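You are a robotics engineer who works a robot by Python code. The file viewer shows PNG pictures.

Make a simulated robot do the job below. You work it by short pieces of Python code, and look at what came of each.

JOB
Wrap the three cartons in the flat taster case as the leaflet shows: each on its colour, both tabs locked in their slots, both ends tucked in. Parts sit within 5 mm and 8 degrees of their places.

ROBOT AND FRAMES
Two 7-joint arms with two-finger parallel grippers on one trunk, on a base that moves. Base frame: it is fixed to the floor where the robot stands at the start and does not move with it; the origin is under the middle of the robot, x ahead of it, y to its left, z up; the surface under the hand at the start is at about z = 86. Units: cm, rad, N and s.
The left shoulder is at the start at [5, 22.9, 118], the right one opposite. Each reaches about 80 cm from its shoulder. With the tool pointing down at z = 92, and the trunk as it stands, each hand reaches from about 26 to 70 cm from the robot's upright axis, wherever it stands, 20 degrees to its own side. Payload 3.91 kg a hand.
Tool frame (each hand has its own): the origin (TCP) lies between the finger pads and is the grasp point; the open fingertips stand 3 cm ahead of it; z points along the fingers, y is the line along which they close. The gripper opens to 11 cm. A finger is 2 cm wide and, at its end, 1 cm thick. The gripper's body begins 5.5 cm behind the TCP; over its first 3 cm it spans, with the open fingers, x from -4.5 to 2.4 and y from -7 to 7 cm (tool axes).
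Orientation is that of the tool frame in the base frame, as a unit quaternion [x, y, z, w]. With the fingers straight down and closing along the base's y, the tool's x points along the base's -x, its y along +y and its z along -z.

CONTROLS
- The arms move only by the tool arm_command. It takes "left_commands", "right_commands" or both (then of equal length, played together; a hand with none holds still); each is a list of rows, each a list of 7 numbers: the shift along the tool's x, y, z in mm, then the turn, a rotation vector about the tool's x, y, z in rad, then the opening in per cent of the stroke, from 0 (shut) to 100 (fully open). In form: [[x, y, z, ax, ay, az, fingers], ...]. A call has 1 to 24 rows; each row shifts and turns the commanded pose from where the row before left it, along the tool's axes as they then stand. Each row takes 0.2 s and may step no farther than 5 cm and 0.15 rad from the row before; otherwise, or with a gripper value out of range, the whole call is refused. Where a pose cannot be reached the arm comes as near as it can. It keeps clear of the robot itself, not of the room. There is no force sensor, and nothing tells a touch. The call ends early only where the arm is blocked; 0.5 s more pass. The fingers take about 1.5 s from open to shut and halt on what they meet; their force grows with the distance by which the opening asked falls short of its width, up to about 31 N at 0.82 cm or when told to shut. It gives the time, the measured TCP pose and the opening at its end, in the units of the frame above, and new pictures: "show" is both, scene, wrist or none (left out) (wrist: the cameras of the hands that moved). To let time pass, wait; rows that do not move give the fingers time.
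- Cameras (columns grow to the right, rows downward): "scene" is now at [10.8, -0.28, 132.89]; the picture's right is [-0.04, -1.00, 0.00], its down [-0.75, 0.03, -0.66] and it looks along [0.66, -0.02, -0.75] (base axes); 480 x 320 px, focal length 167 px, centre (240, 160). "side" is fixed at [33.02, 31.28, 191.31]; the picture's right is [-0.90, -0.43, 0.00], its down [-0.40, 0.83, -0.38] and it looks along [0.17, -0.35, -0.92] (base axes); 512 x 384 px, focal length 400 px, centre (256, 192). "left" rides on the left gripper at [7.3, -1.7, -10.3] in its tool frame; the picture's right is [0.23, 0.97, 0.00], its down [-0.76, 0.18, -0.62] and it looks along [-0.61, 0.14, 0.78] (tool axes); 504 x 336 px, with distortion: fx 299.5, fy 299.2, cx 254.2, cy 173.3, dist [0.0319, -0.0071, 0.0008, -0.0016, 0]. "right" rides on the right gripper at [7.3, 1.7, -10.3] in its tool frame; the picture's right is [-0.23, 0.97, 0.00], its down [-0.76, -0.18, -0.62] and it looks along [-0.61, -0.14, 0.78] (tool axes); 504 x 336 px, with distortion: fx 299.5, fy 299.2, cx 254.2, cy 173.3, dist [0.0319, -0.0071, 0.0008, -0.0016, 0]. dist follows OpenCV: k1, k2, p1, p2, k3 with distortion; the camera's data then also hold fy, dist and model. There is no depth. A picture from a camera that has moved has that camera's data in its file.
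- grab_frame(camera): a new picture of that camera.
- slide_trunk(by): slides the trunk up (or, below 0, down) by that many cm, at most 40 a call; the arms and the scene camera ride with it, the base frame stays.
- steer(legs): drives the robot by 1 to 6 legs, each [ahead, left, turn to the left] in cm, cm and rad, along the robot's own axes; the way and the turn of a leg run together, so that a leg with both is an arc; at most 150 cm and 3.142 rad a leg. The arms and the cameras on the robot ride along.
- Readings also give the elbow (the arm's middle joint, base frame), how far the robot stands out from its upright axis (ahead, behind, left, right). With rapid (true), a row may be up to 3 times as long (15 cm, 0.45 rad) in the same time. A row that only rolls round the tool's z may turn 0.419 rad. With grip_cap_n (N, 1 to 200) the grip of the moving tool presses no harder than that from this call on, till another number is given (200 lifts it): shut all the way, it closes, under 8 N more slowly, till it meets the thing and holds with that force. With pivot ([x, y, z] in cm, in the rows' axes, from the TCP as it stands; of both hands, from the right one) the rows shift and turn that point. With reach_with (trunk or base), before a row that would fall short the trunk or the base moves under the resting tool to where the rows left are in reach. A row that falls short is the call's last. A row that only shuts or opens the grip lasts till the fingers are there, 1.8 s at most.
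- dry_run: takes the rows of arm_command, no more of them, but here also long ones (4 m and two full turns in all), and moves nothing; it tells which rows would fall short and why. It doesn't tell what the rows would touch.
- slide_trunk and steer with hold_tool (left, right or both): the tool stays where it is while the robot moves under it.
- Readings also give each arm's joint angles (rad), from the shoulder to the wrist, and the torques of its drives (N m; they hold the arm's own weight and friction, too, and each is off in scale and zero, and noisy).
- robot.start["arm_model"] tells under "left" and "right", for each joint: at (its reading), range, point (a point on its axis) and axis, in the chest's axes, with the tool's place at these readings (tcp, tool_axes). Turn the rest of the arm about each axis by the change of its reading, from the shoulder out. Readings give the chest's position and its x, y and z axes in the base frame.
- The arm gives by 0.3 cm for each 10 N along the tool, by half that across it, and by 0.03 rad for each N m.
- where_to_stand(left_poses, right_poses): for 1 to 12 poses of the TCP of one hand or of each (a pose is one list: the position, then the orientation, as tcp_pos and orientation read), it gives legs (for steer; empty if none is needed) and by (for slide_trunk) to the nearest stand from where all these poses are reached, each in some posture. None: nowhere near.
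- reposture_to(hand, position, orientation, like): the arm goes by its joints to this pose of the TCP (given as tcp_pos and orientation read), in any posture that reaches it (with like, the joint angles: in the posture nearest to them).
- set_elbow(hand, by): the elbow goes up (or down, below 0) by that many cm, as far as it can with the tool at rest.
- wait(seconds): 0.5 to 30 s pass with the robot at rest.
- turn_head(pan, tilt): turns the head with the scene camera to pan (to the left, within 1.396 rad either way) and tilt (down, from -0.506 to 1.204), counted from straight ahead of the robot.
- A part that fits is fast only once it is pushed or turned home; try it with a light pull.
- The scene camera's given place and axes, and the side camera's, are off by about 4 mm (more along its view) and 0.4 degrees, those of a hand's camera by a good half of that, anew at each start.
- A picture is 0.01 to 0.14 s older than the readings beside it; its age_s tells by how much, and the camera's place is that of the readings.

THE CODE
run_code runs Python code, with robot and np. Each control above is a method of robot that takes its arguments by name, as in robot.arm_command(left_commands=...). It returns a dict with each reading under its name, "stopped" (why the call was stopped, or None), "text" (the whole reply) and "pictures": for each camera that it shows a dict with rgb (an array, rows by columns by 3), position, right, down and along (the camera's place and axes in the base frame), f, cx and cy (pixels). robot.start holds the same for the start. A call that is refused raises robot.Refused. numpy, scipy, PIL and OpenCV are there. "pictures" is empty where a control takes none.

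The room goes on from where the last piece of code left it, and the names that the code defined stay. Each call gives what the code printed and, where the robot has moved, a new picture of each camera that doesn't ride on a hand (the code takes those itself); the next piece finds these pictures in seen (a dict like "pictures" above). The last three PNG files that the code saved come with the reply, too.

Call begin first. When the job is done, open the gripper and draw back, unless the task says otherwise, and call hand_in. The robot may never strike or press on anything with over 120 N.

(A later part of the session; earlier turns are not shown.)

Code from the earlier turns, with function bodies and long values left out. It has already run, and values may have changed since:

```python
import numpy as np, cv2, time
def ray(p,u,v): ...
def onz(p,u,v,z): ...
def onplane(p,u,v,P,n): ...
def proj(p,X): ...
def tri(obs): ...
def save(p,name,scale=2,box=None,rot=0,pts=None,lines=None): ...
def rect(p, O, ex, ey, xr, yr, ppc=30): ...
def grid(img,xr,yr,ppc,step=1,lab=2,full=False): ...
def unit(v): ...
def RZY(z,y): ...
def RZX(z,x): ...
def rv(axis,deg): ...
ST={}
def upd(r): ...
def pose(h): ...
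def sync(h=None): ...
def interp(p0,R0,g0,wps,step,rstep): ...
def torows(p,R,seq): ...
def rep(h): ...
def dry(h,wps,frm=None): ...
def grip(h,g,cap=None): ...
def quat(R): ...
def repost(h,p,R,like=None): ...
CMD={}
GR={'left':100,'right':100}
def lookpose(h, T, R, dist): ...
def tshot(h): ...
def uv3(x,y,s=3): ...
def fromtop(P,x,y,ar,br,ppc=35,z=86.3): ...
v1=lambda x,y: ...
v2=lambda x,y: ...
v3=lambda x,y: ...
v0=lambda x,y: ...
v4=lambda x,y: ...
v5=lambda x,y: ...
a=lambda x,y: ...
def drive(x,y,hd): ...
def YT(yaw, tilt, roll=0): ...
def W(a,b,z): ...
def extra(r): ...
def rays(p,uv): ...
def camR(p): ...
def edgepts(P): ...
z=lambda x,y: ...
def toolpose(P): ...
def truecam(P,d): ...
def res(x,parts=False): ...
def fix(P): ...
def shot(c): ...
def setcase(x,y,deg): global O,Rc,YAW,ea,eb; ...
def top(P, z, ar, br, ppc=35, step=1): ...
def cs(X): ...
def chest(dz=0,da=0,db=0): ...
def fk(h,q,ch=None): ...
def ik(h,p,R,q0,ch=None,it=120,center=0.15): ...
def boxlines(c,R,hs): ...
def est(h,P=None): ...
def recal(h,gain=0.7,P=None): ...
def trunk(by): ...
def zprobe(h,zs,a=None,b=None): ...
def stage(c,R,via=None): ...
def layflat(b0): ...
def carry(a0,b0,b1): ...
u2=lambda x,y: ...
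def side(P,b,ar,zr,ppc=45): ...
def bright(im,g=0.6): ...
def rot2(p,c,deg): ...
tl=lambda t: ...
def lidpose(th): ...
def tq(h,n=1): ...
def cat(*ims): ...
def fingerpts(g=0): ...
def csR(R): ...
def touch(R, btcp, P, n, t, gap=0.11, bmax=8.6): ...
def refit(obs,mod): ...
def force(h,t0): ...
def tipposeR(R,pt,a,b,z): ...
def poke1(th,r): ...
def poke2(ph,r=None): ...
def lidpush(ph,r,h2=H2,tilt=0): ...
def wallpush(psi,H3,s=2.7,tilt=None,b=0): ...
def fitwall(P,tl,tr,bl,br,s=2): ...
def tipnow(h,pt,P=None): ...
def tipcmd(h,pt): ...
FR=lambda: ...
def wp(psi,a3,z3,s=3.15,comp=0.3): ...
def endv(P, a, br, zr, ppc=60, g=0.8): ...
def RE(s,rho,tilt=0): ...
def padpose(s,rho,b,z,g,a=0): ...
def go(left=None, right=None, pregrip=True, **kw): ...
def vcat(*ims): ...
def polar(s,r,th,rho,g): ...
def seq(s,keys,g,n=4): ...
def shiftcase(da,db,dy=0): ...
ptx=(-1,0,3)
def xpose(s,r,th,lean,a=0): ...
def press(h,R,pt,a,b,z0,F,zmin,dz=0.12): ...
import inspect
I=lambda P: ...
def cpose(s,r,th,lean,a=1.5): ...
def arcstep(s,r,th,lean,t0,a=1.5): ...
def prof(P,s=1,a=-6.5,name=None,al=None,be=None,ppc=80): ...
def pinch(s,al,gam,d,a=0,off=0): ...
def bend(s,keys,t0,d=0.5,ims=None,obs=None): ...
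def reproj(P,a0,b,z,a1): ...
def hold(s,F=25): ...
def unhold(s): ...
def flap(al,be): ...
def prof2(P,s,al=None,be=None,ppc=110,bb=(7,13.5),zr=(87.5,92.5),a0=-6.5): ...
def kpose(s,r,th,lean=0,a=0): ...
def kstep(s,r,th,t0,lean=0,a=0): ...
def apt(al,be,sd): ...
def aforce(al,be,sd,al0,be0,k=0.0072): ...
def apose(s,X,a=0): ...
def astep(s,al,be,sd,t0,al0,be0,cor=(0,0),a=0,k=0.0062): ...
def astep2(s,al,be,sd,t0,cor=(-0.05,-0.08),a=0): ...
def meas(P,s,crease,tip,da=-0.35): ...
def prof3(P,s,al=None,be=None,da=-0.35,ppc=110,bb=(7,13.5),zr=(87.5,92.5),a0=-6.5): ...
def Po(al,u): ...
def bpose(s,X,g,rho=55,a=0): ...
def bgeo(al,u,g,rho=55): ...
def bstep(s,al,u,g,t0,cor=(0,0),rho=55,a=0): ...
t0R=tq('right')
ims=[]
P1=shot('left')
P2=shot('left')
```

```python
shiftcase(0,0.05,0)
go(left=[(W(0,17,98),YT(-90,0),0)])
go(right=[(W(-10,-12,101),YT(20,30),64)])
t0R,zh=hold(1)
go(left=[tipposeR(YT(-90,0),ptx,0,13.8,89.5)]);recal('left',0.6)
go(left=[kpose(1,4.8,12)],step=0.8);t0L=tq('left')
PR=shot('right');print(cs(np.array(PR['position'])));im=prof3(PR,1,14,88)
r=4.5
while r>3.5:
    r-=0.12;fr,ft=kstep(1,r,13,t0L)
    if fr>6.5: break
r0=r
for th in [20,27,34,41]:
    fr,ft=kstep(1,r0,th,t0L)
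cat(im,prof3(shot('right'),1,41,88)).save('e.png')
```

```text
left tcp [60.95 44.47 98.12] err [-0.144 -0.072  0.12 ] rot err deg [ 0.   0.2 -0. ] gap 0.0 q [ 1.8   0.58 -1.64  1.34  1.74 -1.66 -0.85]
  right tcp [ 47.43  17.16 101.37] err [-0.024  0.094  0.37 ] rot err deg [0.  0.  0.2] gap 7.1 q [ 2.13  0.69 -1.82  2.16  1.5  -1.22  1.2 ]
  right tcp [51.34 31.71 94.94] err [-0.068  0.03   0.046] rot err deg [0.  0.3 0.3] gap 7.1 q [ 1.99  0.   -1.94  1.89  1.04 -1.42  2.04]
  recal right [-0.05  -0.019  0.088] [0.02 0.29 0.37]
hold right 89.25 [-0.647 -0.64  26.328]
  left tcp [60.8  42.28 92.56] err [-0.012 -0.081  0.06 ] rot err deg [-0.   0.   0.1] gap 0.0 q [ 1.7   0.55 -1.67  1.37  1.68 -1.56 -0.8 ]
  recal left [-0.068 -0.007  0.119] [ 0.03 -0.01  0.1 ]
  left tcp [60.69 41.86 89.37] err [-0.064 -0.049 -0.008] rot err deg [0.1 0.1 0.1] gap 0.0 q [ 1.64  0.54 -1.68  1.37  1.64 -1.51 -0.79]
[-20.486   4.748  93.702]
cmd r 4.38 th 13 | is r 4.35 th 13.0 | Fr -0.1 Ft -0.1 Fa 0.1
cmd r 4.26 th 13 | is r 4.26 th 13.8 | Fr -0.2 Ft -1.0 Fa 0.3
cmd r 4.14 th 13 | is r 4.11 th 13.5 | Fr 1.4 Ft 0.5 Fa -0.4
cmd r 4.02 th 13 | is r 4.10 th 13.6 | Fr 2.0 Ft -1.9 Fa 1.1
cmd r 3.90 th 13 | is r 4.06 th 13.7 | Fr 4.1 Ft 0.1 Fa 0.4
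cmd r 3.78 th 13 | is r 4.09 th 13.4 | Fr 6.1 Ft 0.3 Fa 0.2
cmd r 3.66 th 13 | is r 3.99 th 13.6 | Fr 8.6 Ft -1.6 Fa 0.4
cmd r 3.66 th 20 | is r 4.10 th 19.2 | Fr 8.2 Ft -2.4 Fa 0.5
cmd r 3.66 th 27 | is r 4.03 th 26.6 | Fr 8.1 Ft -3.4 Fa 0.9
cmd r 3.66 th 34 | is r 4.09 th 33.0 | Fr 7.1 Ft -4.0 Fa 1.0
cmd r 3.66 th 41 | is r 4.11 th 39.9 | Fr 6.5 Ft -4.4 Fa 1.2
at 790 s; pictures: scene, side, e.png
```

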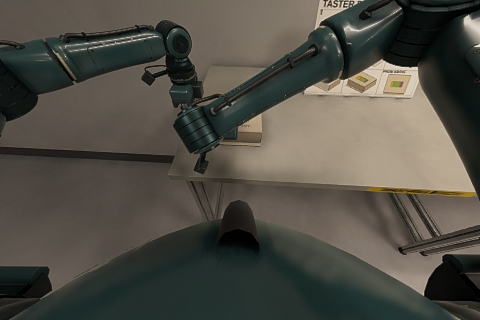

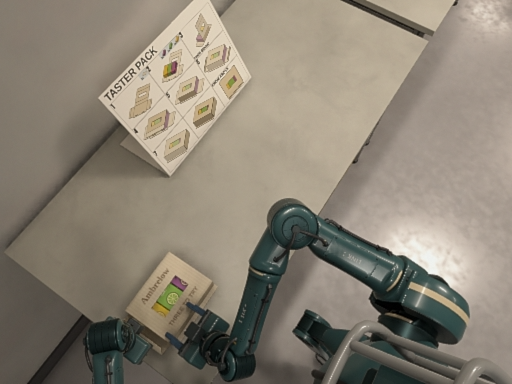

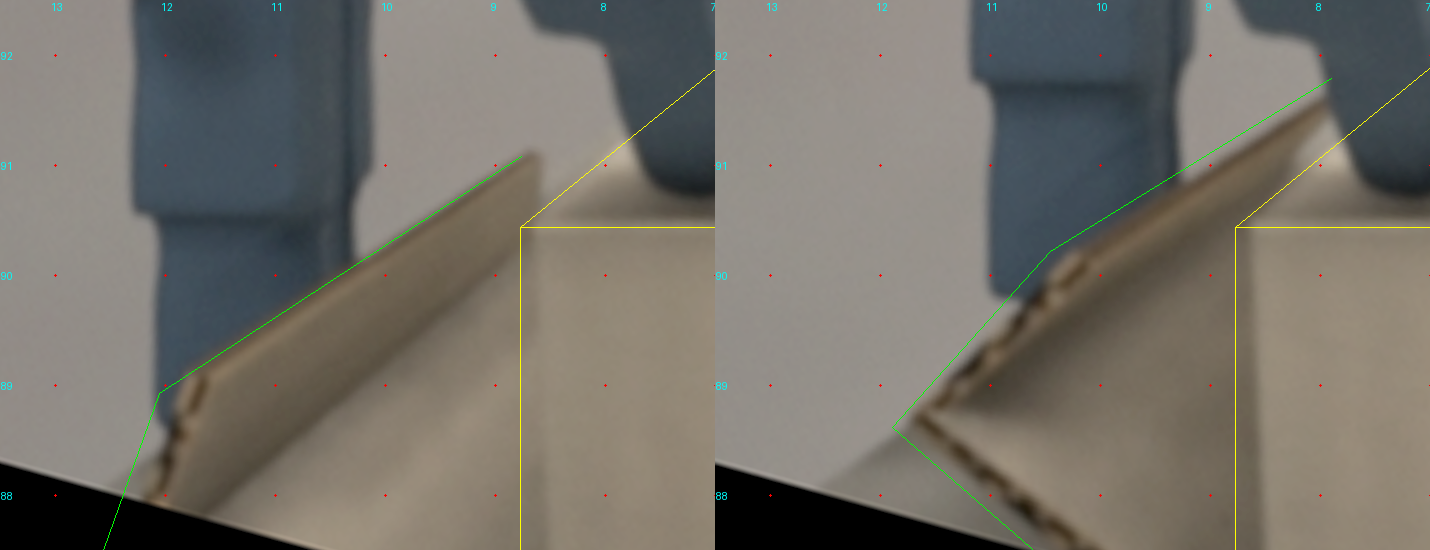

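```python
for r,th in [(3.7,47),(3.75,53),(3.8,58)]:
    fr,ft=kstep(1,r,th,t0L)
im=prof3(shot('right'),1,60,90,da=-0.1)
go(left=[kpose(1,3.9,50),kpose(1,4.1,42),kpose(1,4.5,35),kpose(1,5.5,32),tipposeR(YT(-90,0),ptx,0,16,91.5)],step=0.5,quiet=True)
X=Po(33,0.7)+np.array([0.15,-0.25])
w=[(W(0,20,96),RE(1,30),22),bpose(1,X+3.3*np.array([0.82,0.57]),2.42)[:2]+(22,)]
print(dry('left',w+[bpose(1,X,2.4),bpose(1,Po(92,0.6),2.4)])['text'])
go(left=w);recal('left',0.7)
go(left=[bpose(1,X+1.8*np.array([0.82,0.57]),2.42)],step=0.6);recal('left',0.5)
cat(im,prof3(shot('right'),1,35,90,da=-0.1)).save('e.png');save(shot('left'),'l.png',2)
```

```text
cmd r 3.70 th 47 | is r 4.06 th 46.8 | Fr 6.7 Ft -3.9 Fa 0.8
cmd r 3.75 th 53 | is r 4.03 th 52.7 | Fr 4.1 Ft -4.2 Fa 1.5
cmd r 3.80 th 58 | is r 4.09 th 56.2 | Fr 3.7 Ft -3.5 Fa 1.1
every row is in reach
every row is in reach
  left tcp [60.96 43.66 92.38] err [-0.024 -0.028  0.225] rot err deg [-0.3 -0.4  0.2] gap 2.39 q [ 1.38  0.83 -1.42  1.27  2.38 -1.24  0.2 ]
  recal left [ 0.106 -0.066  0.178] [-0.27 -0.38  0.21]
  left tcp [60.75 42.49 91.26] err [-0.076  0.021 -0.04 ] rot err deg [-0.   0.   0.2] gap 2.39 q [ 1.34  0.81 -1.42  1.28  2.37 -1.2   0.2 ]
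  recal left [-0.093 -0.055 -0.127] [-0.06  0.01  0.2 ]
at 802 s; pictures: scene, side, e.png, l.png
```

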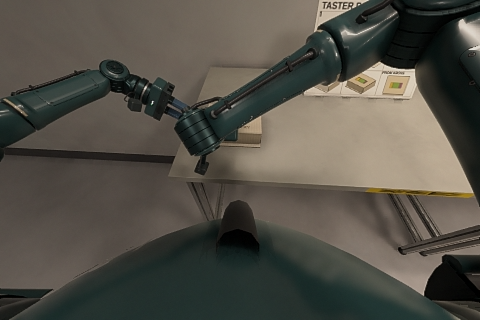

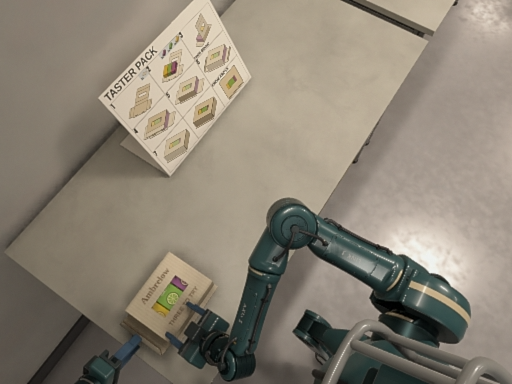

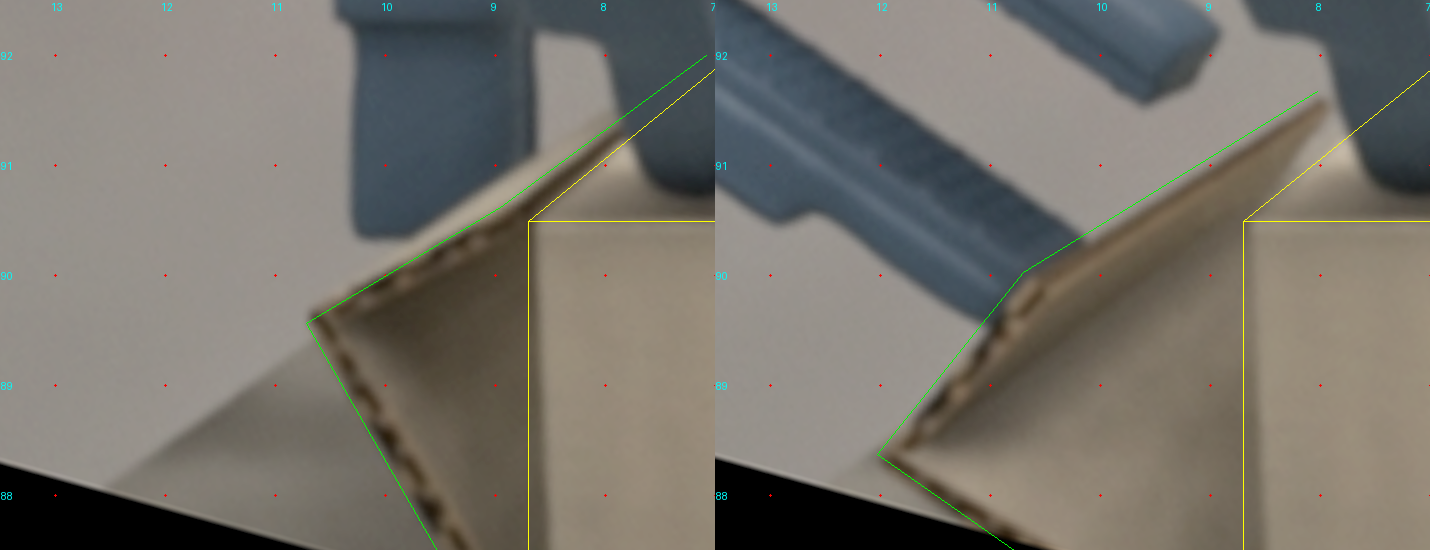

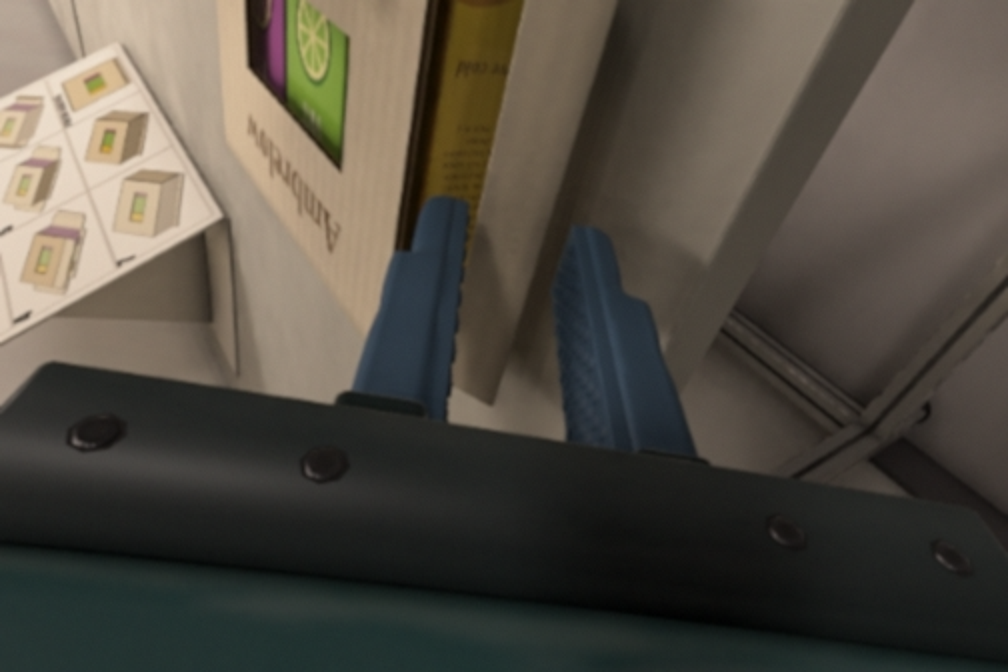

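```python
go(left=[bpose(1,Po(35,0.7)+np.array([0.1,-0.15])+0.9*np.array([0.82,0.57]),2.42)[:2]],step=0.5,quiet=True);t0L=tq('left')
go(left=[bpose(1,Po(35,0.7)+np.array([0.1,-0.15]),2.42)[:2]],step=0.4,quiet=True)
for al in [40,46,53]: bstep(1,al,0.7,2.42,t0L)
go(left=[bpose(1,Po(53,0.75),1.25)[:2]],step=0.3,quiet=True);grip('left',1.25/0.11)
bstep(1,55,0.85,1.25,t0L);im=prof3(shot('right'),1,57,104,da=-0.1,bb=(8,12),zr=(88,92))
bstep(1,60,1.0,1.25,t0L,cor=(-0.07,0))
cat(im,prof3(shot('right'),1,62,104,da=-0.1,bb=(8,12),zr=(88,92))).save('e.png');save(shot('left'),'l.png',2)
```

```text
al 40 u 0.70 | want 11.29 88.15 is 11.40 88.07 gap 2.43| Fn 1.9 Fup 0.7
al 46 u 0.70 | want 11.06 88.41 is 11.17 88.36 gap 2.43| Fn 2.4 Fup -0.3
al 53 u 0.70 | want 10.75 88.69 is 10.92 88.69 gap 2.44| Fn 2.9 Fup 0.4
  left tcp [60.6  40.6  90.85] err [ 0.042  0.2   -0.032] rot err deg [ 0.6  0.1 -0.3] gap 1.86 q [ 1.34  0.78 -1.42  1.29  2.33 -1.17  0.23]
al 55 u 0.85 | want 10.58 88.64 is 11.03 88.35 gap 1.86| Fn 6.2 Fup -0.7
al 60 u 1.00 | want 10.27 88.67 is 10.97 88.48 gap 1.93| Fn 7.7 Fup -2.7
at 810 s; pictures: scene, side, e.png, l.png
```

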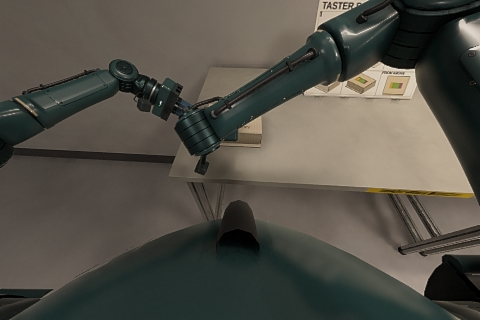

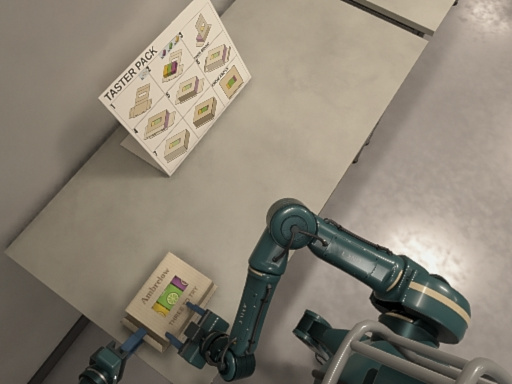

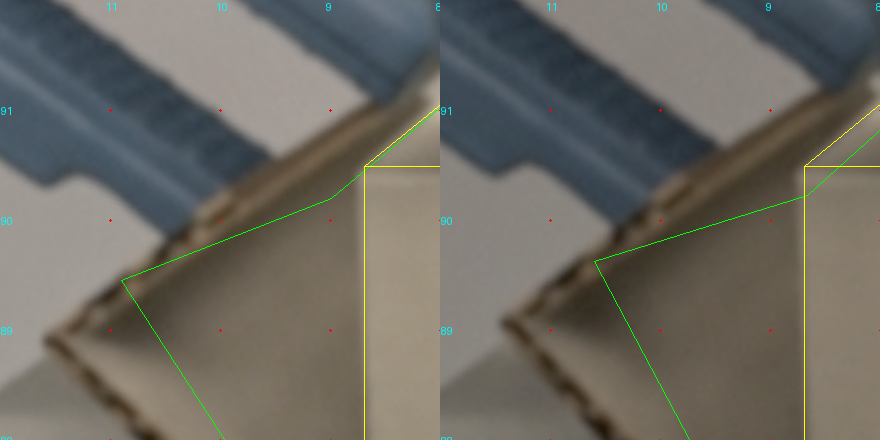

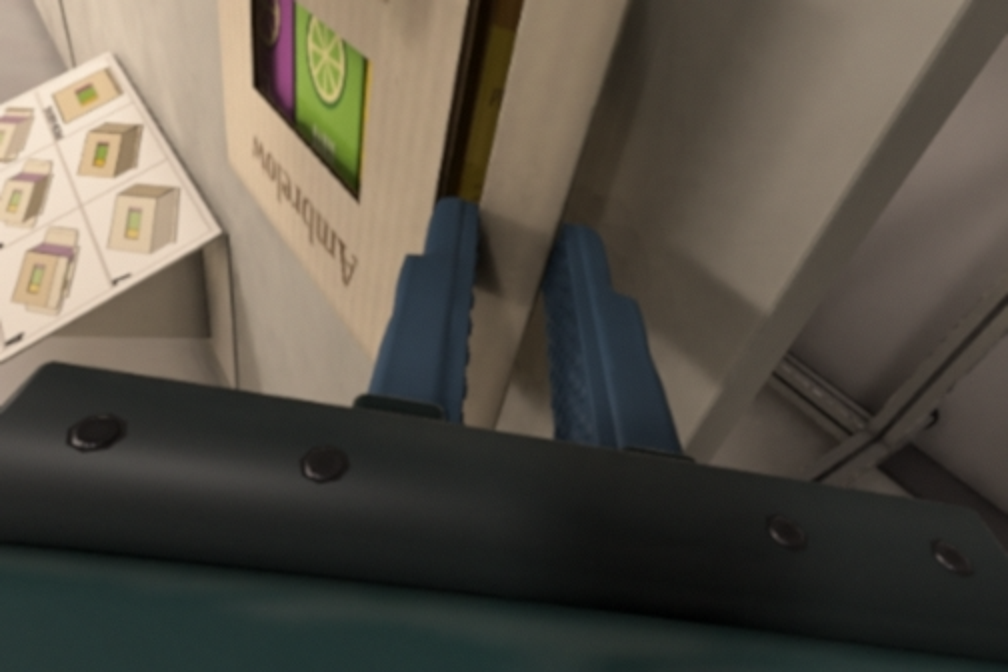

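```python
go(left=[bpose(1,Po(53,0.8),1.25)[:2]],step=0.3,quiet=True,tol=1.6)
grip('left',22)
zt=np.array([0.82,0.57])
go(left=[bpose(1,Po(40,0.7),2.42)[:2],bpose(1,Po(36,0.7)+np.array([0.1,-0.15]),2.42)[:2],bpose(1,Po(36,0.7)+np.array([0.1,-0.15])+1.8*zt,2.42)[:2]],step=0.4,quiet=True)
grip('left',1.25/0.11)
go(left=[bpose(1,Po(36,0.7)+np.array([0.1,-0.15])+1.5*zt,1.25)[:2]],step=0.4);recal('left',0.5)
prof3(shot('right'),1,36,91,da=-0.1).save('e.png');save(shot('left'),'l.png',2)
```

```text
left tcp [60.42 40.5  90.73] err [-0.134  0.13  -0.112] rot err deg [ 0.2  0.2 -0.1] gap 2.36 q [ 1.33  0.78 -1.41  1.29  2.34 -1.17  0.23]
  left tcp [60.81 42.33 91.37] err [ 0.003  0.005 -0.178] rot err deg [ 0.1  0.2 -0.2] gap 1.3 q [ 1.33  0.8  -1.4   1.27  2.34 -1.22  0.21]
  left tcp [60.85 42.46 90.98] err [0.031 0.046 0.082] rot err deg [ 0.1  0.2 -0.2] gap 1.3 q [ 1.32  0.8  -1.39  1.26  2.34 -1.22  0.19]
  recal left [0.069 0.066 0.008] [ 0.15  0.14 -0.22]
at 815 s; pictures: scene, side, e.png, l.png
```

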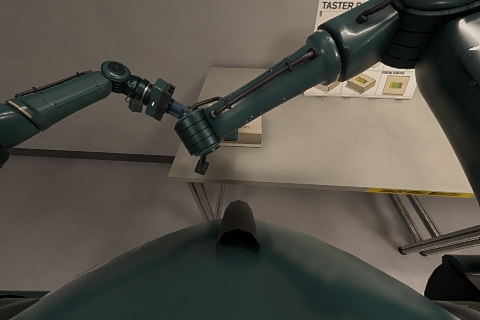

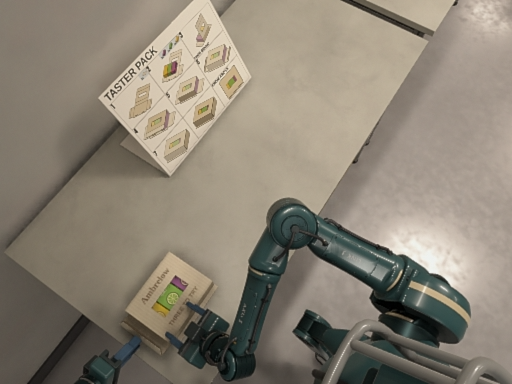

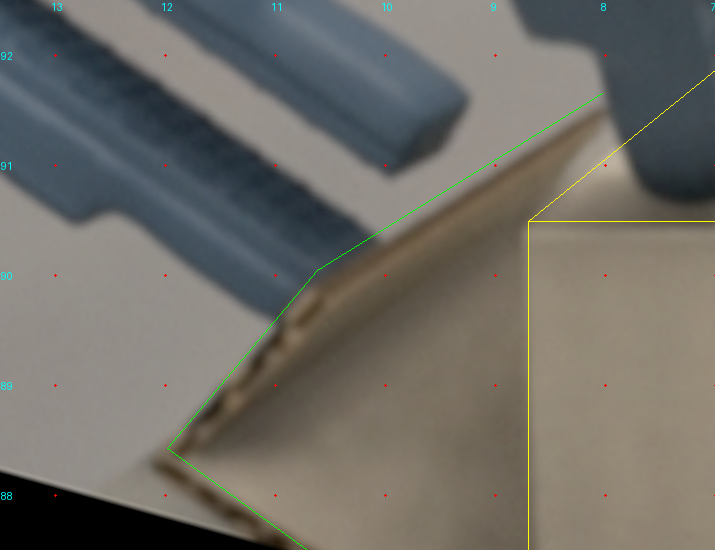

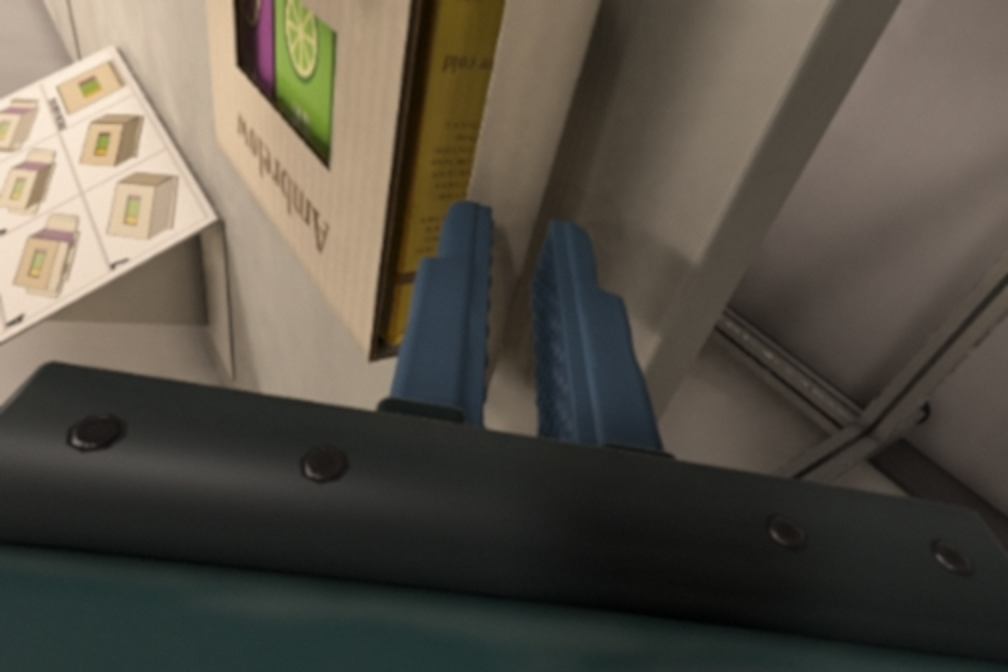

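```python
t0L=tq('left')
go(left=[bpose(1,Po(35,0.4)+np.array([0.1,-0.15]),1.3)[:2]],step=0.3,quiet=True);print(force('left',t0L))
ims=[prof3(shot('right'),1,35,112,da=-0.1,bb=(8,12.5),zr=(87.5,92))]
for al,u in [(38,0.45),(44,0.52),(50,0.62),(55,0.75)]: bstep(1,al,u,1.3,t0L)
ims.append(prof3(shot('right'),1,55,106,da=-0.1,bb=(8,12),zr=(87.5,92)))
bstep(1,60,0.85,1.3,t0L,cor=(-0.07,0))
ims.append(prof3(shot('right'),1,61,104,da=-0.1,bb=(8,12),zr=(87.5,92)))
cat(*ims).save('e.png');save(shot('left'),'l.png',2)
```

```text
[0.935 3.128 2.225]
al 38 u 0.45 | want 11.55 88.21 is 11.73 88.15 gap 1.30| Fn 0.5 Fup -3.5
al 44 u 0.52 | want 11.27 88.45 is 11.22 88.41 gap 1.31| Fn 1.2 Fup -2.9
al 50 u 0.62 | want 10.94 88.64 is 11.11 88.55 gap 1.30| Fn 1.3 Fup -3.6
al 55 u 0.75 | want 10.63 88.72 is 10.92 88.02 gap 1.92| Fn 6.6 Fup 2.9
al 60 u 0.85 | want 10.35 88.80 is 10.87 88.09 gap 1.91| Fn 8.4 Fup 0.8
at 820 s; pictures: scene, side, e.png, l.png
```

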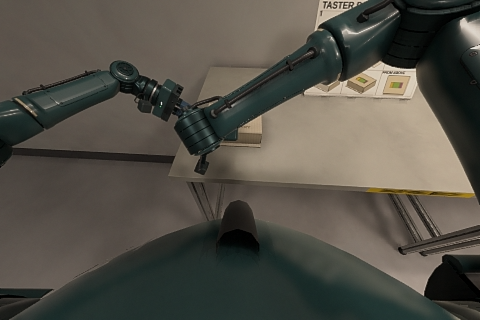

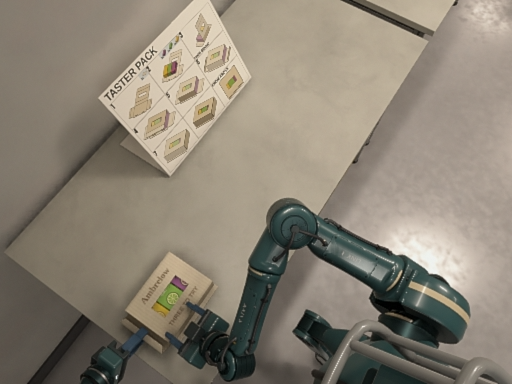

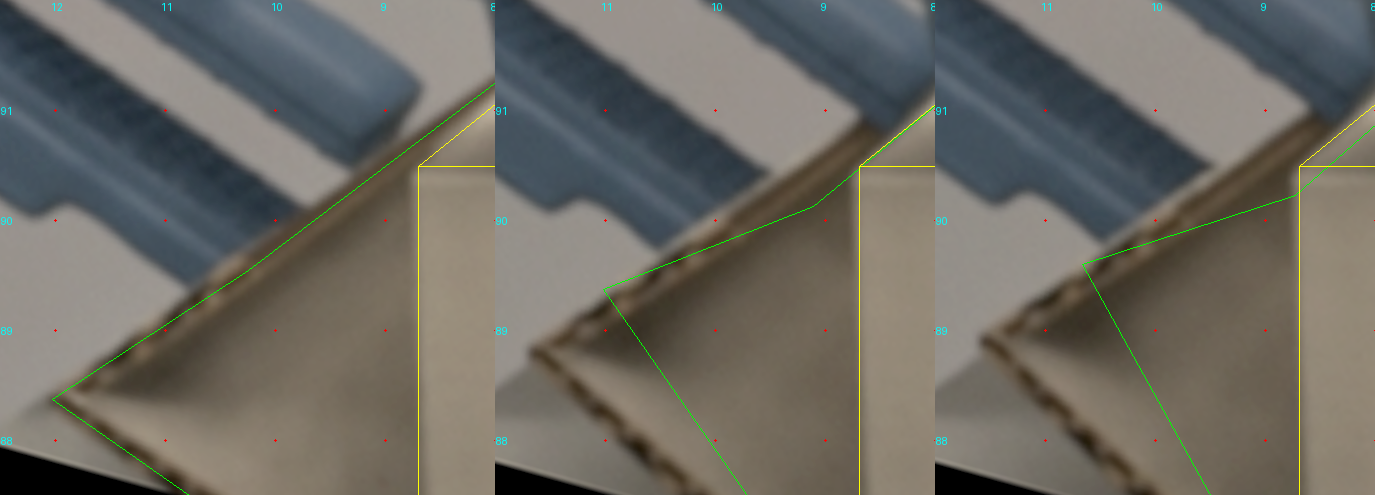

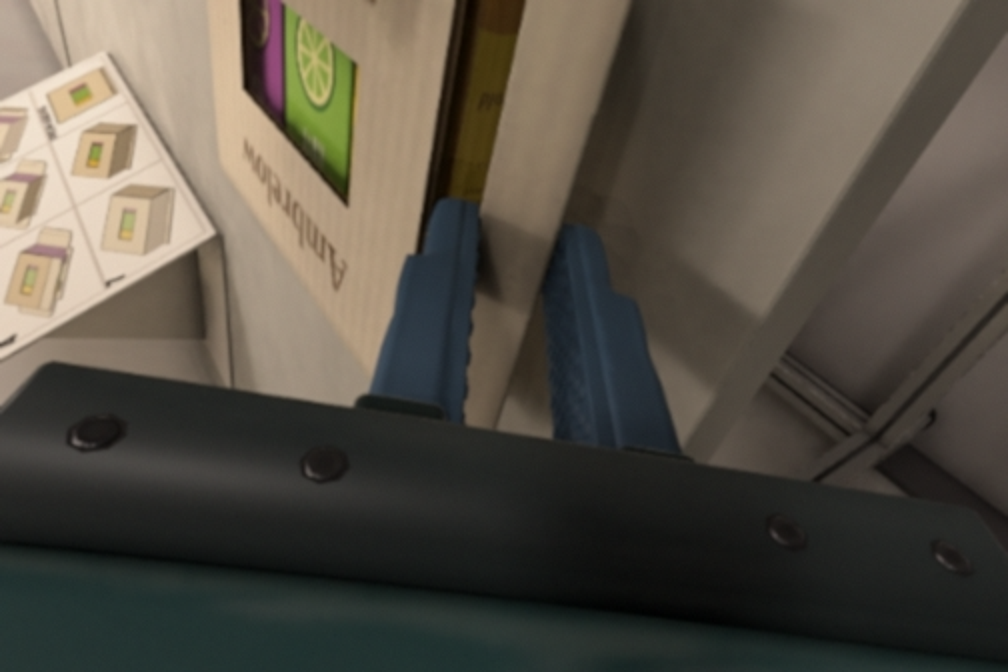

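```python
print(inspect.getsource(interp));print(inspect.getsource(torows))
print(GR)
s_=interp(*CMD['left'],GR['left'],[bpose(1,Po(53,0.8),1.3)[:2]],0.1,0.12);print([repr(r[6]) for r in torows(*CMD['left'],s_)])
import dis;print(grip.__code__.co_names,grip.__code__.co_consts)
```

```text
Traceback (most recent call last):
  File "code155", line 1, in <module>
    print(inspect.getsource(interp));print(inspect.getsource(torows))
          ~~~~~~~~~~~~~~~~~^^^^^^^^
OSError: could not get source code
at 820 s; pictures: none, as the robot has not moved
```

```python
print(GR)
for st in [0.1,0.13,0.2,0.3]:
    s_=interp(*CMD['left'],GR['left'],[bpose(1,Po(53,0.8),1.3)[:2]],st,0.12);print([repr(r[6]) for r in torows(*CMD['left'],s_)])
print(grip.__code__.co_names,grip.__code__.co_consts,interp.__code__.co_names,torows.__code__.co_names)
```

```text
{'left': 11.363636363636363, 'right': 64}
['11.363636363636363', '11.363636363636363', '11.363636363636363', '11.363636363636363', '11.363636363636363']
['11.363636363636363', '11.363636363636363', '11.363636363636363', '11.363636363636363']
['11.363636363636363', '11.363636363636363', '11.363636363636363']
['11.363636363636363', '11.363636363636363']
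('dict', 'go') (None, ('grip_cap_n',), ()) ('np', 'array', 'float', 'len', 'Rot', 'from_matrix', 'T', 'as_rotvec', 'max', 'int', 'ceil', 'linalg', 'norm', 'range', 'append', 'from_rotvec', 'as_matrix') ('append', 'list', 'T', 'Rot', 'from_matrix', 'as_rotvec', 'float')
at 820 s; pictures: none, as the robot has not moved
```

```python
go(left=[bpose(1,Po(52,0.9),1.3)[:2]],step=0.3,quiet=True,tol=1.6)
grip('left',22)
go(left=[bpose(1,Po(40,0.7),2.42)[:2],bpose(1,Po(36,0.7)+np.array([0.1,-0.15]),2.42)[:2],bpose(1,Po(36,0.7)+np.array([0.1,-0.15])+1.8*zt,2.42)[:2]],step=0.4,quiet=True)
grip('left',5);grip('left',11.4)
go(left=[bpose(1,Po(36,0.7)+np.array([0.1,-0.15])+1.5*zt,1.25)[:2]],step=0.4);recal('left',0.5)
t0L=tq('left');print(ST['left_finger_gap'])
w=[bpose(1,Po(35,0.3)+np.array([0.08,-0.12]),1.25)[:2]]+[bpose(1,Po(al,0.3),1.25)[:2] for al in (39,44,49,54,58)]
go(left=w,step=0.35,quiet=True,tol=1.6)
bstep(1,60,0.35,1.25,t0L,cor=(-0.07,0))
prof3(shot('right'),1,60,91,da=-0.1).save('e.png');save(shot('left'),'l.png',2)
```

```text
left tcp [60.47 40.27 90.78] err [-0.08  -0.068  0.032] rot err deg [ 0.1 -0.1 -0.1] gap 2.42 q [ 1.34  0.78 -1.43  1.3   2.34 -1.16  0.22]
  left tcp [60.85 42.2  91.57] err [ 0.043 -0.125  0.022] rot err deg [ 0.1 -0.2 -0.2] gap 0.61 q [ 1.34  0.81 -1.41  1.28  2.35 -1.21  0.21]
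  left tcp [60.77 42.34 91.57] err [-0.037  0.015  0.022] rot err deg [ 0.1 -0.3 -0.1] gap 1.22 q [ 1.34  0.81 -1.41  1.28  2.35 -1.21  0.21]
  left tcp [60.76 42.39 90.83] err [-0.059 -0.024 -0.068] rot err deg [ 0.1 -0.3 -0.1] gap 1.22 q [ 1.33  0.81 -1.4   1.27  2.35 -1.2   0.19]
  recal left [-0.075 -0.081 -0.047] [ 0.1  -0.26 -0.12]
1.22
al 60 u 0.35 | want 10.60 89.23 is 10.64 89.19 gap 1.25| Fn 2.3 Fup -0.5
at 829 s; pictures: scene, side, e.png, l.png
```

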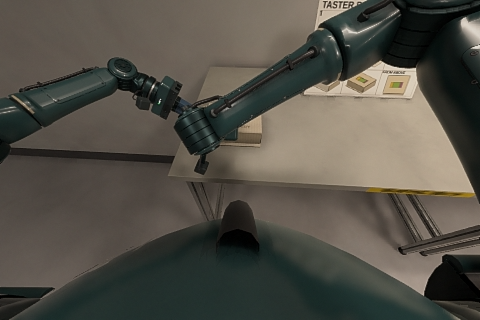

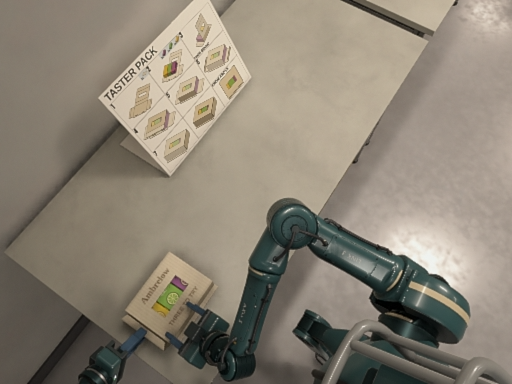

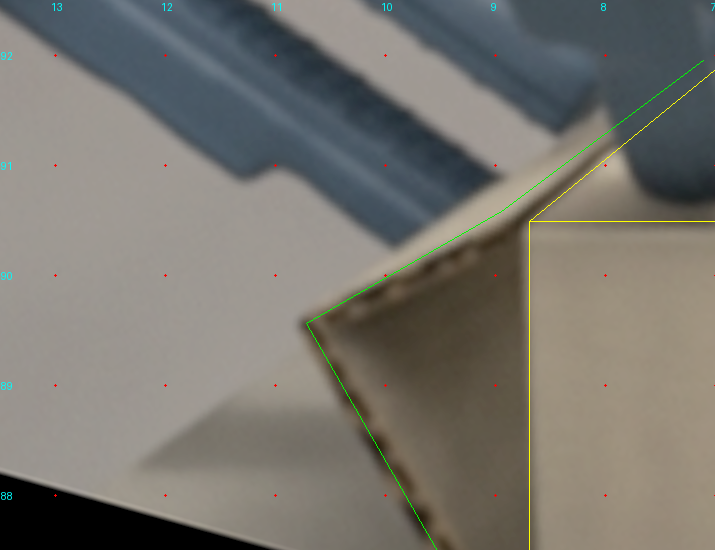

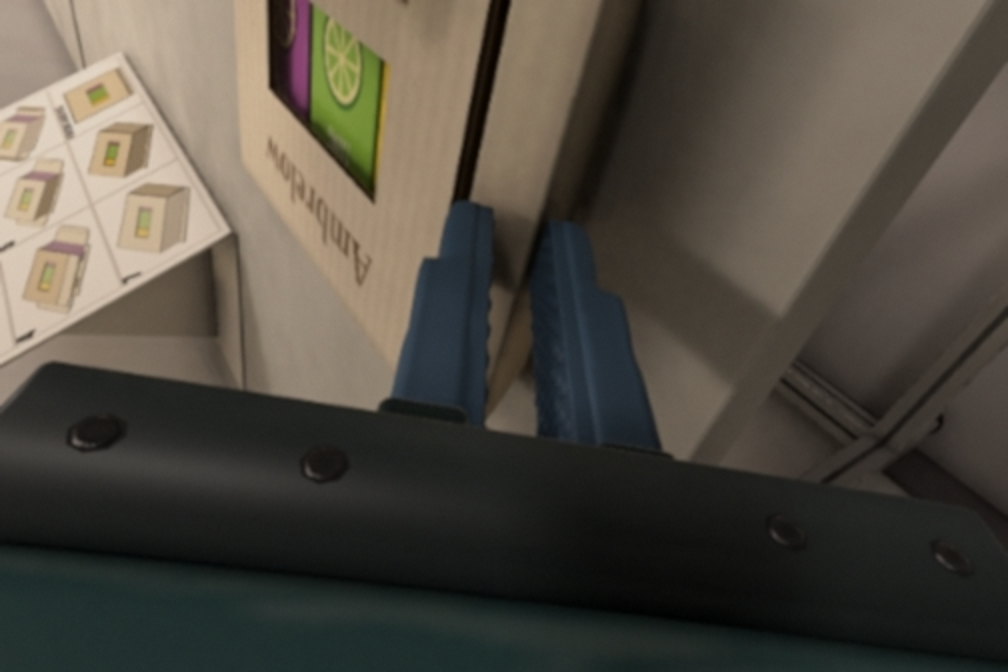

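```python
ims=[]
for al,u in [(61,0.6),(61,0.78),(61,0.93)]:
    bstep(1,al,u,1.25,t0L,cor=(-0.07,0.0));ims.append(prof3(shot('right'),1,62,104,da=-0.1,bb=(8,12),zr=(88,92)))
    if ST['left_finger_gap']>1.45: break
cat(*ims).save('e.png');save(shot('left'),'l.png',2)
```

```text
al 61 u 0.60 | want 10.42 89.04 is 10.47 89.07 gap 1.24| Fn 2.0 Fup -2.1
al 61 u 0.78 | want 10.33 88.89 is 10.35 89.00 gap 1.25| Fn 1.8 Fup -3.7
al 61 u 0.93 | want 10.26 88.76 is 10.21 88.96 gap 1.25| Fn 2.2 Fup -4.7
at 831 s; pictures: scene, side, e.png, l.png
```

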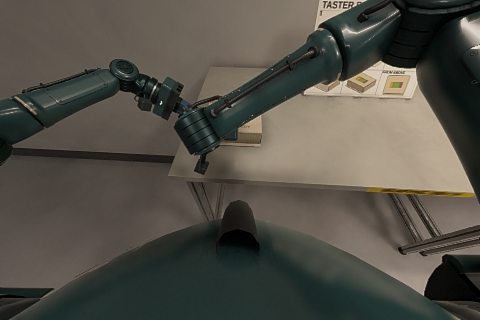

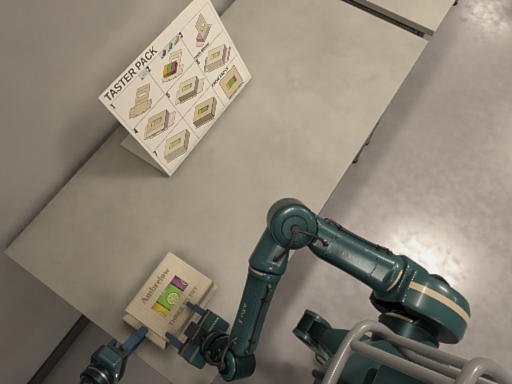

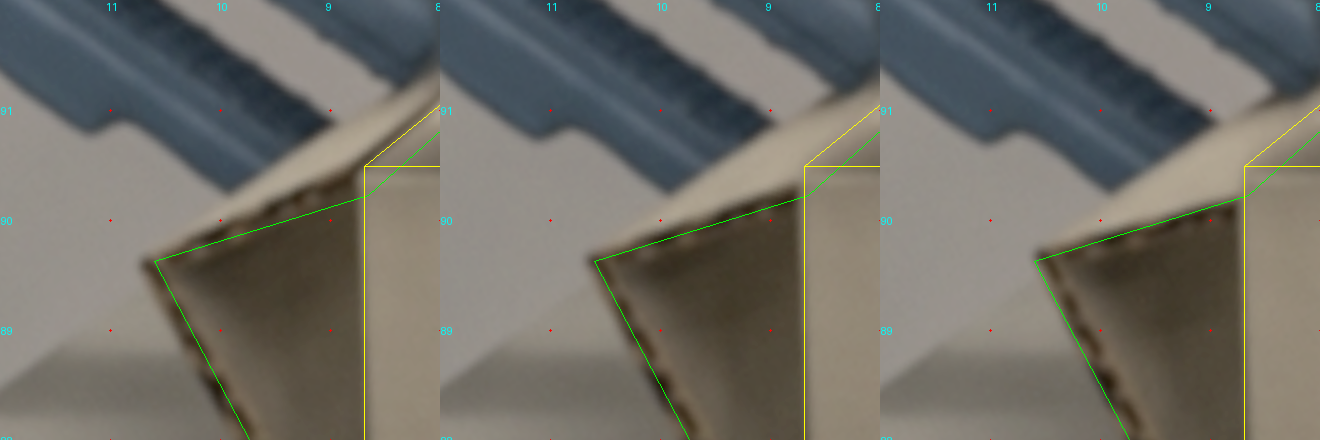

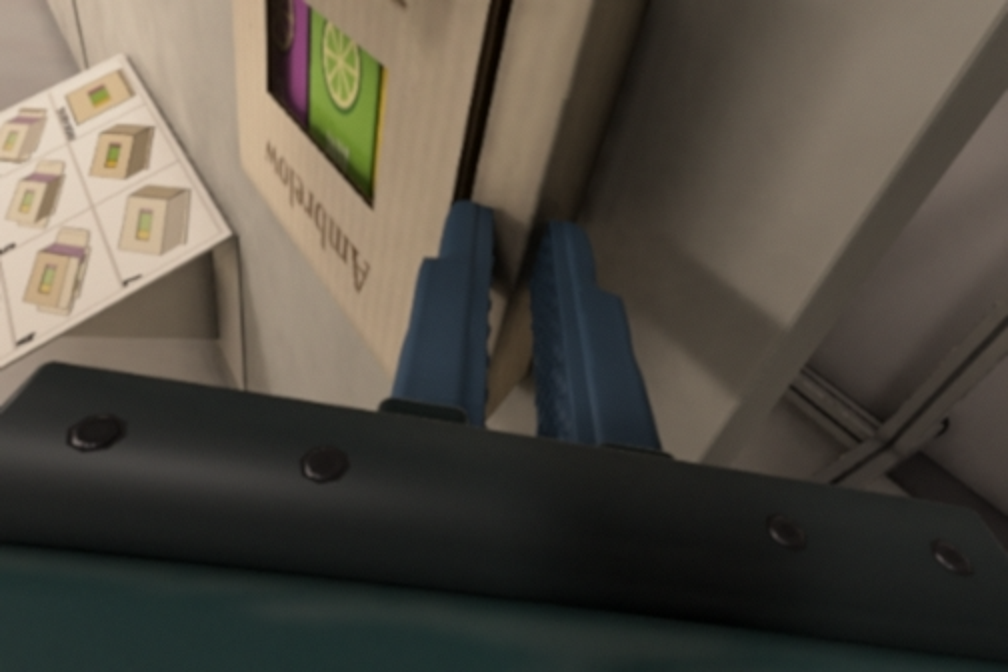

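```python
ims=[]
for al,u in [(63.5,0.95),(66,0.97),(68,0.97),(70,0.95)]:
    fn=bstep(1,al,u,1.25,t0L,cor=(-0.08,0.0));ims.append(prof3(shot('right'),1,None,None,da=-0.1,bb=(8,11),zr=(88,92)))
    if fn>7 or ST['left_finger_gap']>1.45: break
cat(*ims).save('e.png');save(shot('left'),'l.png',2)
```

```text
al 64 u 0.95 | want 10.13 88.81 is 10.20 88.96 gap 1.26| Fn 2.4 Fup -3.9
al 66 u 0.97 | want 10.00 88.85 is 10.13 88.93 gap 1.27| Fn 2.6 Fup -3.7
al 68 u 0.97 | want 9.91 88.89 is 9.96 88.96 gap 1.27| Fn 2.8 Fup -3.3
al 70 u 0.95 | want 9.81 88.96 is 9.92 89.13 gap 1.27| Fn 3.9 Fup -2.3
at 833 s; pictures: scene, side, e.png, l.png
```

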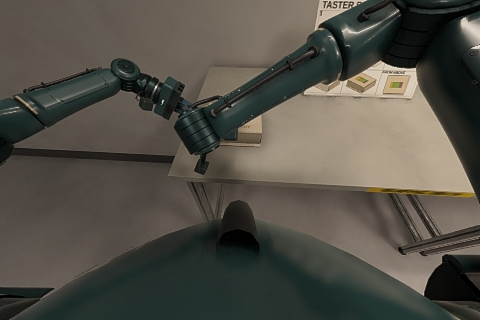

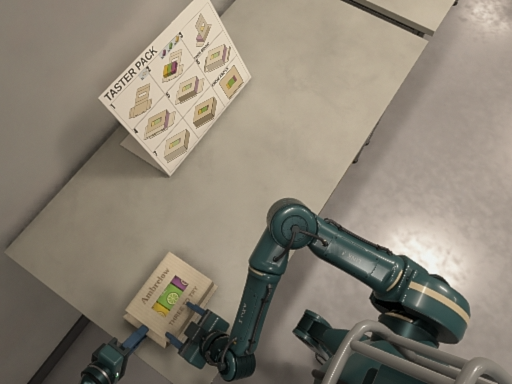

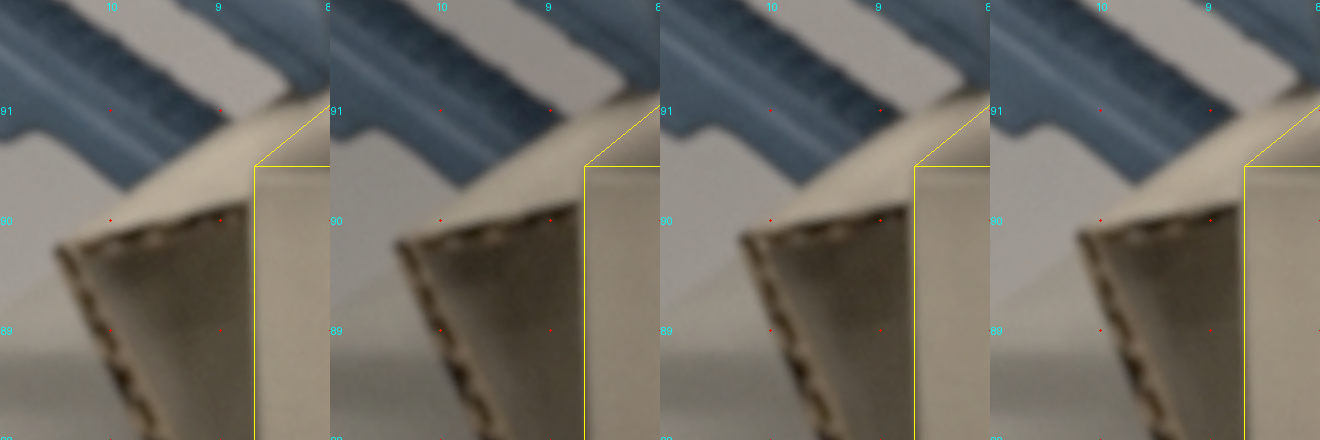

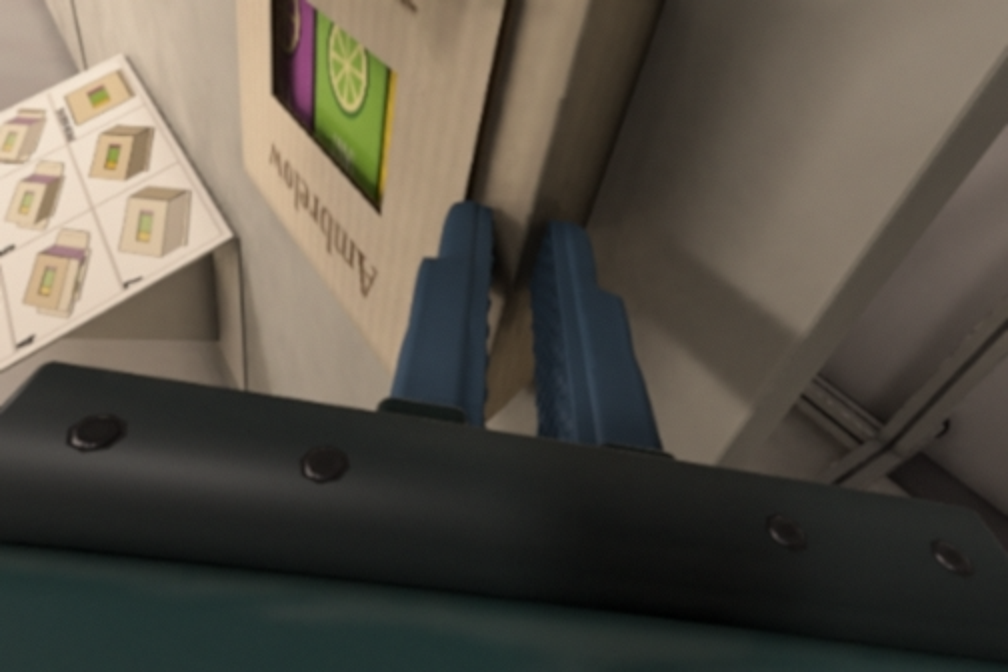

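```python
ims=[]
for al,u in [(71.5,0.87),(73,0.6),(74.5,0.35),(78,0.3)]:
    fn=bstep(1,al,u,1.25,t0L,cor=(-0.1,0.0));ims.append(prof3(shot('right'),1,None,None,da=-0.1,bb=(8,11),zr=(88,92)))
    if fn>8 or ST['left_finger_gap']>1.45: break
cat(*ims).save('e.png');save(shot('left'),'l.png',2)
```

```text
al 72 u 0.87 | want 9.76 89.06 is 9.88 89.15 gap 1.27| Fn 3.9 Fup -1.4
al 73 u 0.60 | want 9.76 89.35 is 9.79 89.21 gap 1.26| Fn 2.1 Fup 1.8
al 74 u 0.35 | want 9.74 89.62 is 9.66 89.49 gap 1.26| Fn 2.2 Fup 1.9
al 78 u 0.30 | want 9.54 89.73 is 9.61 89.45 gap 1.28| Fn 4.2 Fup 1.9
at 835 s; pictures: scene, side, e.png, l.png
```

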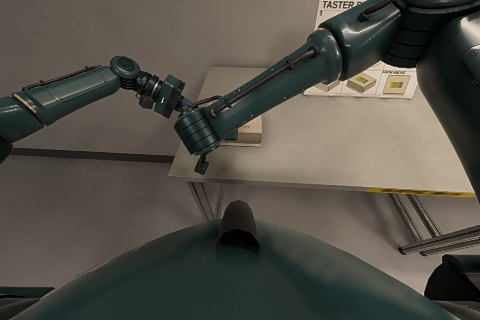

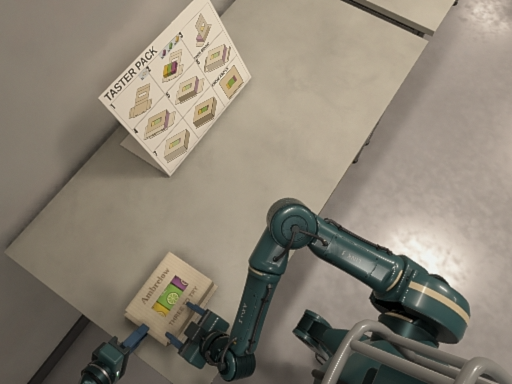

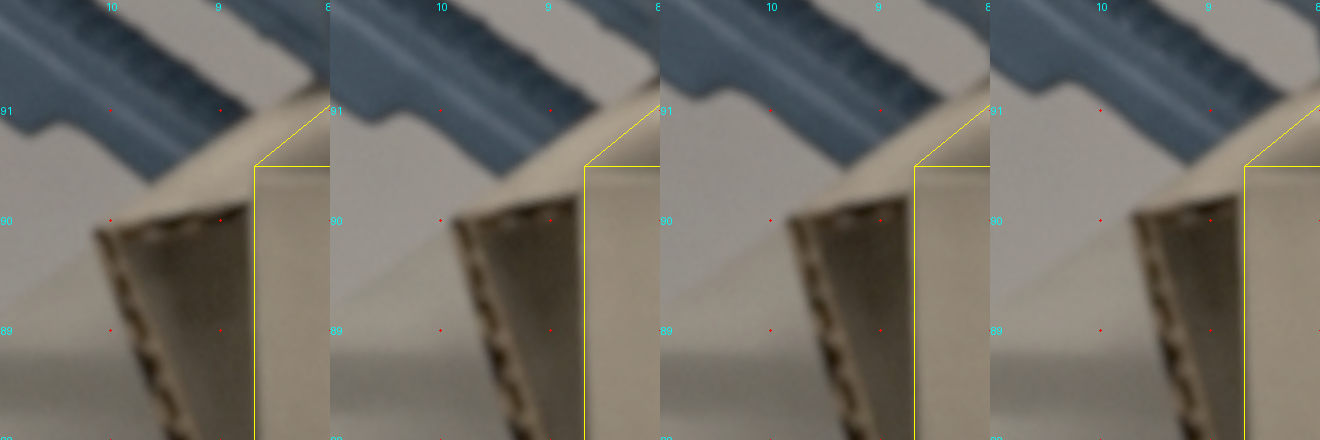

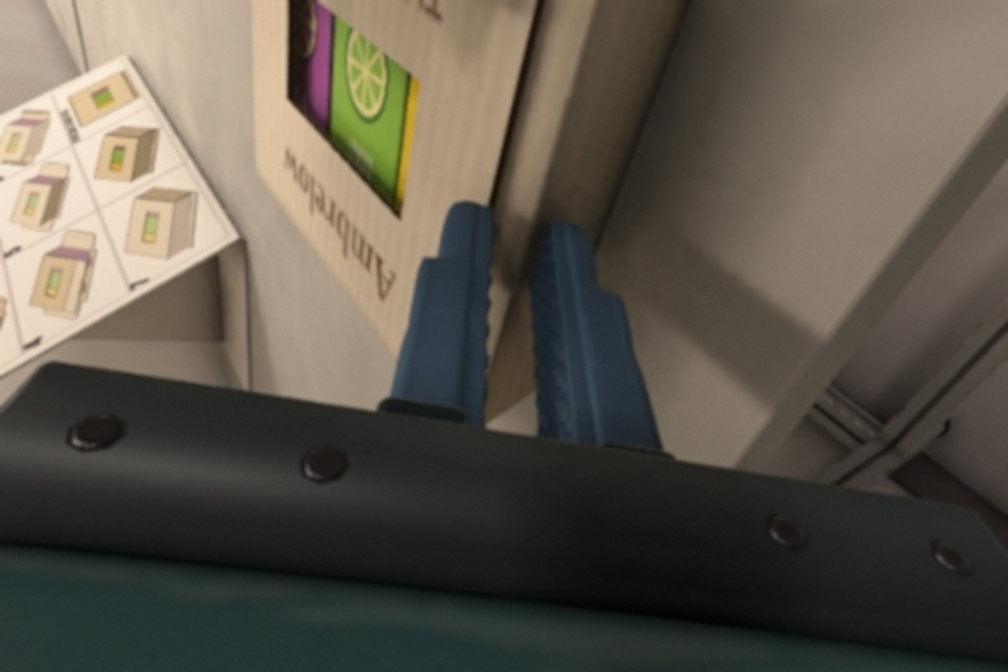

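```python
u=0.3
while u>-0.2:
    u-=0.1;bstep(1,78,u,1.25,t0L,cor=(-0.1,0.0))
    if tipnow('left',(0,0.625,3))[2]>89.7: break
ims=[]
for al in [81,85,88,91,94]:
    z=tipnow('left',(0,0.625,3))[2]
    if z>89.88: u+=0.07
    fn=bstep(1,al,u,1.25,t0L,cor=(-0.09,0.0))
    if al>=85: ims.append(prof3(shot('right'),1,None,None,da=-0.1,bb=(8,11),zr=(87.5,92)))
    if fn>10: break
cat(*ims).save('e.png');save(shot('left'),'l.png',2)
```

```text
al 78 u 0.20 | want 9.56 89.82 is 9.62 89.46 gap 1.27| Fn 3.2 Fup 2.5
al 78 u 0.10 | want 9.58 89.92 is 9.73 89.77 gap 1.28| Fn 3.7 Fup 1.9
al 81 u 0.10 | want 9.38 89.96 is 9.53 89.73 gap 1.28| Fn 4.3 Fup 1.8
al 85 u 0.10 | want 9.10 90.01 is 9.24 89.89 gap 1.26| Fn 4.4 Fup 0.4
al 88 u 0.17 | want 8.90 89.95 is 9.00 89.92 gap 1.23| Fn 4.4 Fup -0.6
al 91 u 0.24 | want 8.69 89.89 is 8.88 89.94 gap 1.22| Fn 4.5 Fup -0.7
al 94 u 0.31 | want 8.50 89.82 is 8.62 89.98 gap 1.23| Fn 5.0 Fup -1.8
at 838 s; pictures: scene, side, e.png, l.png
```

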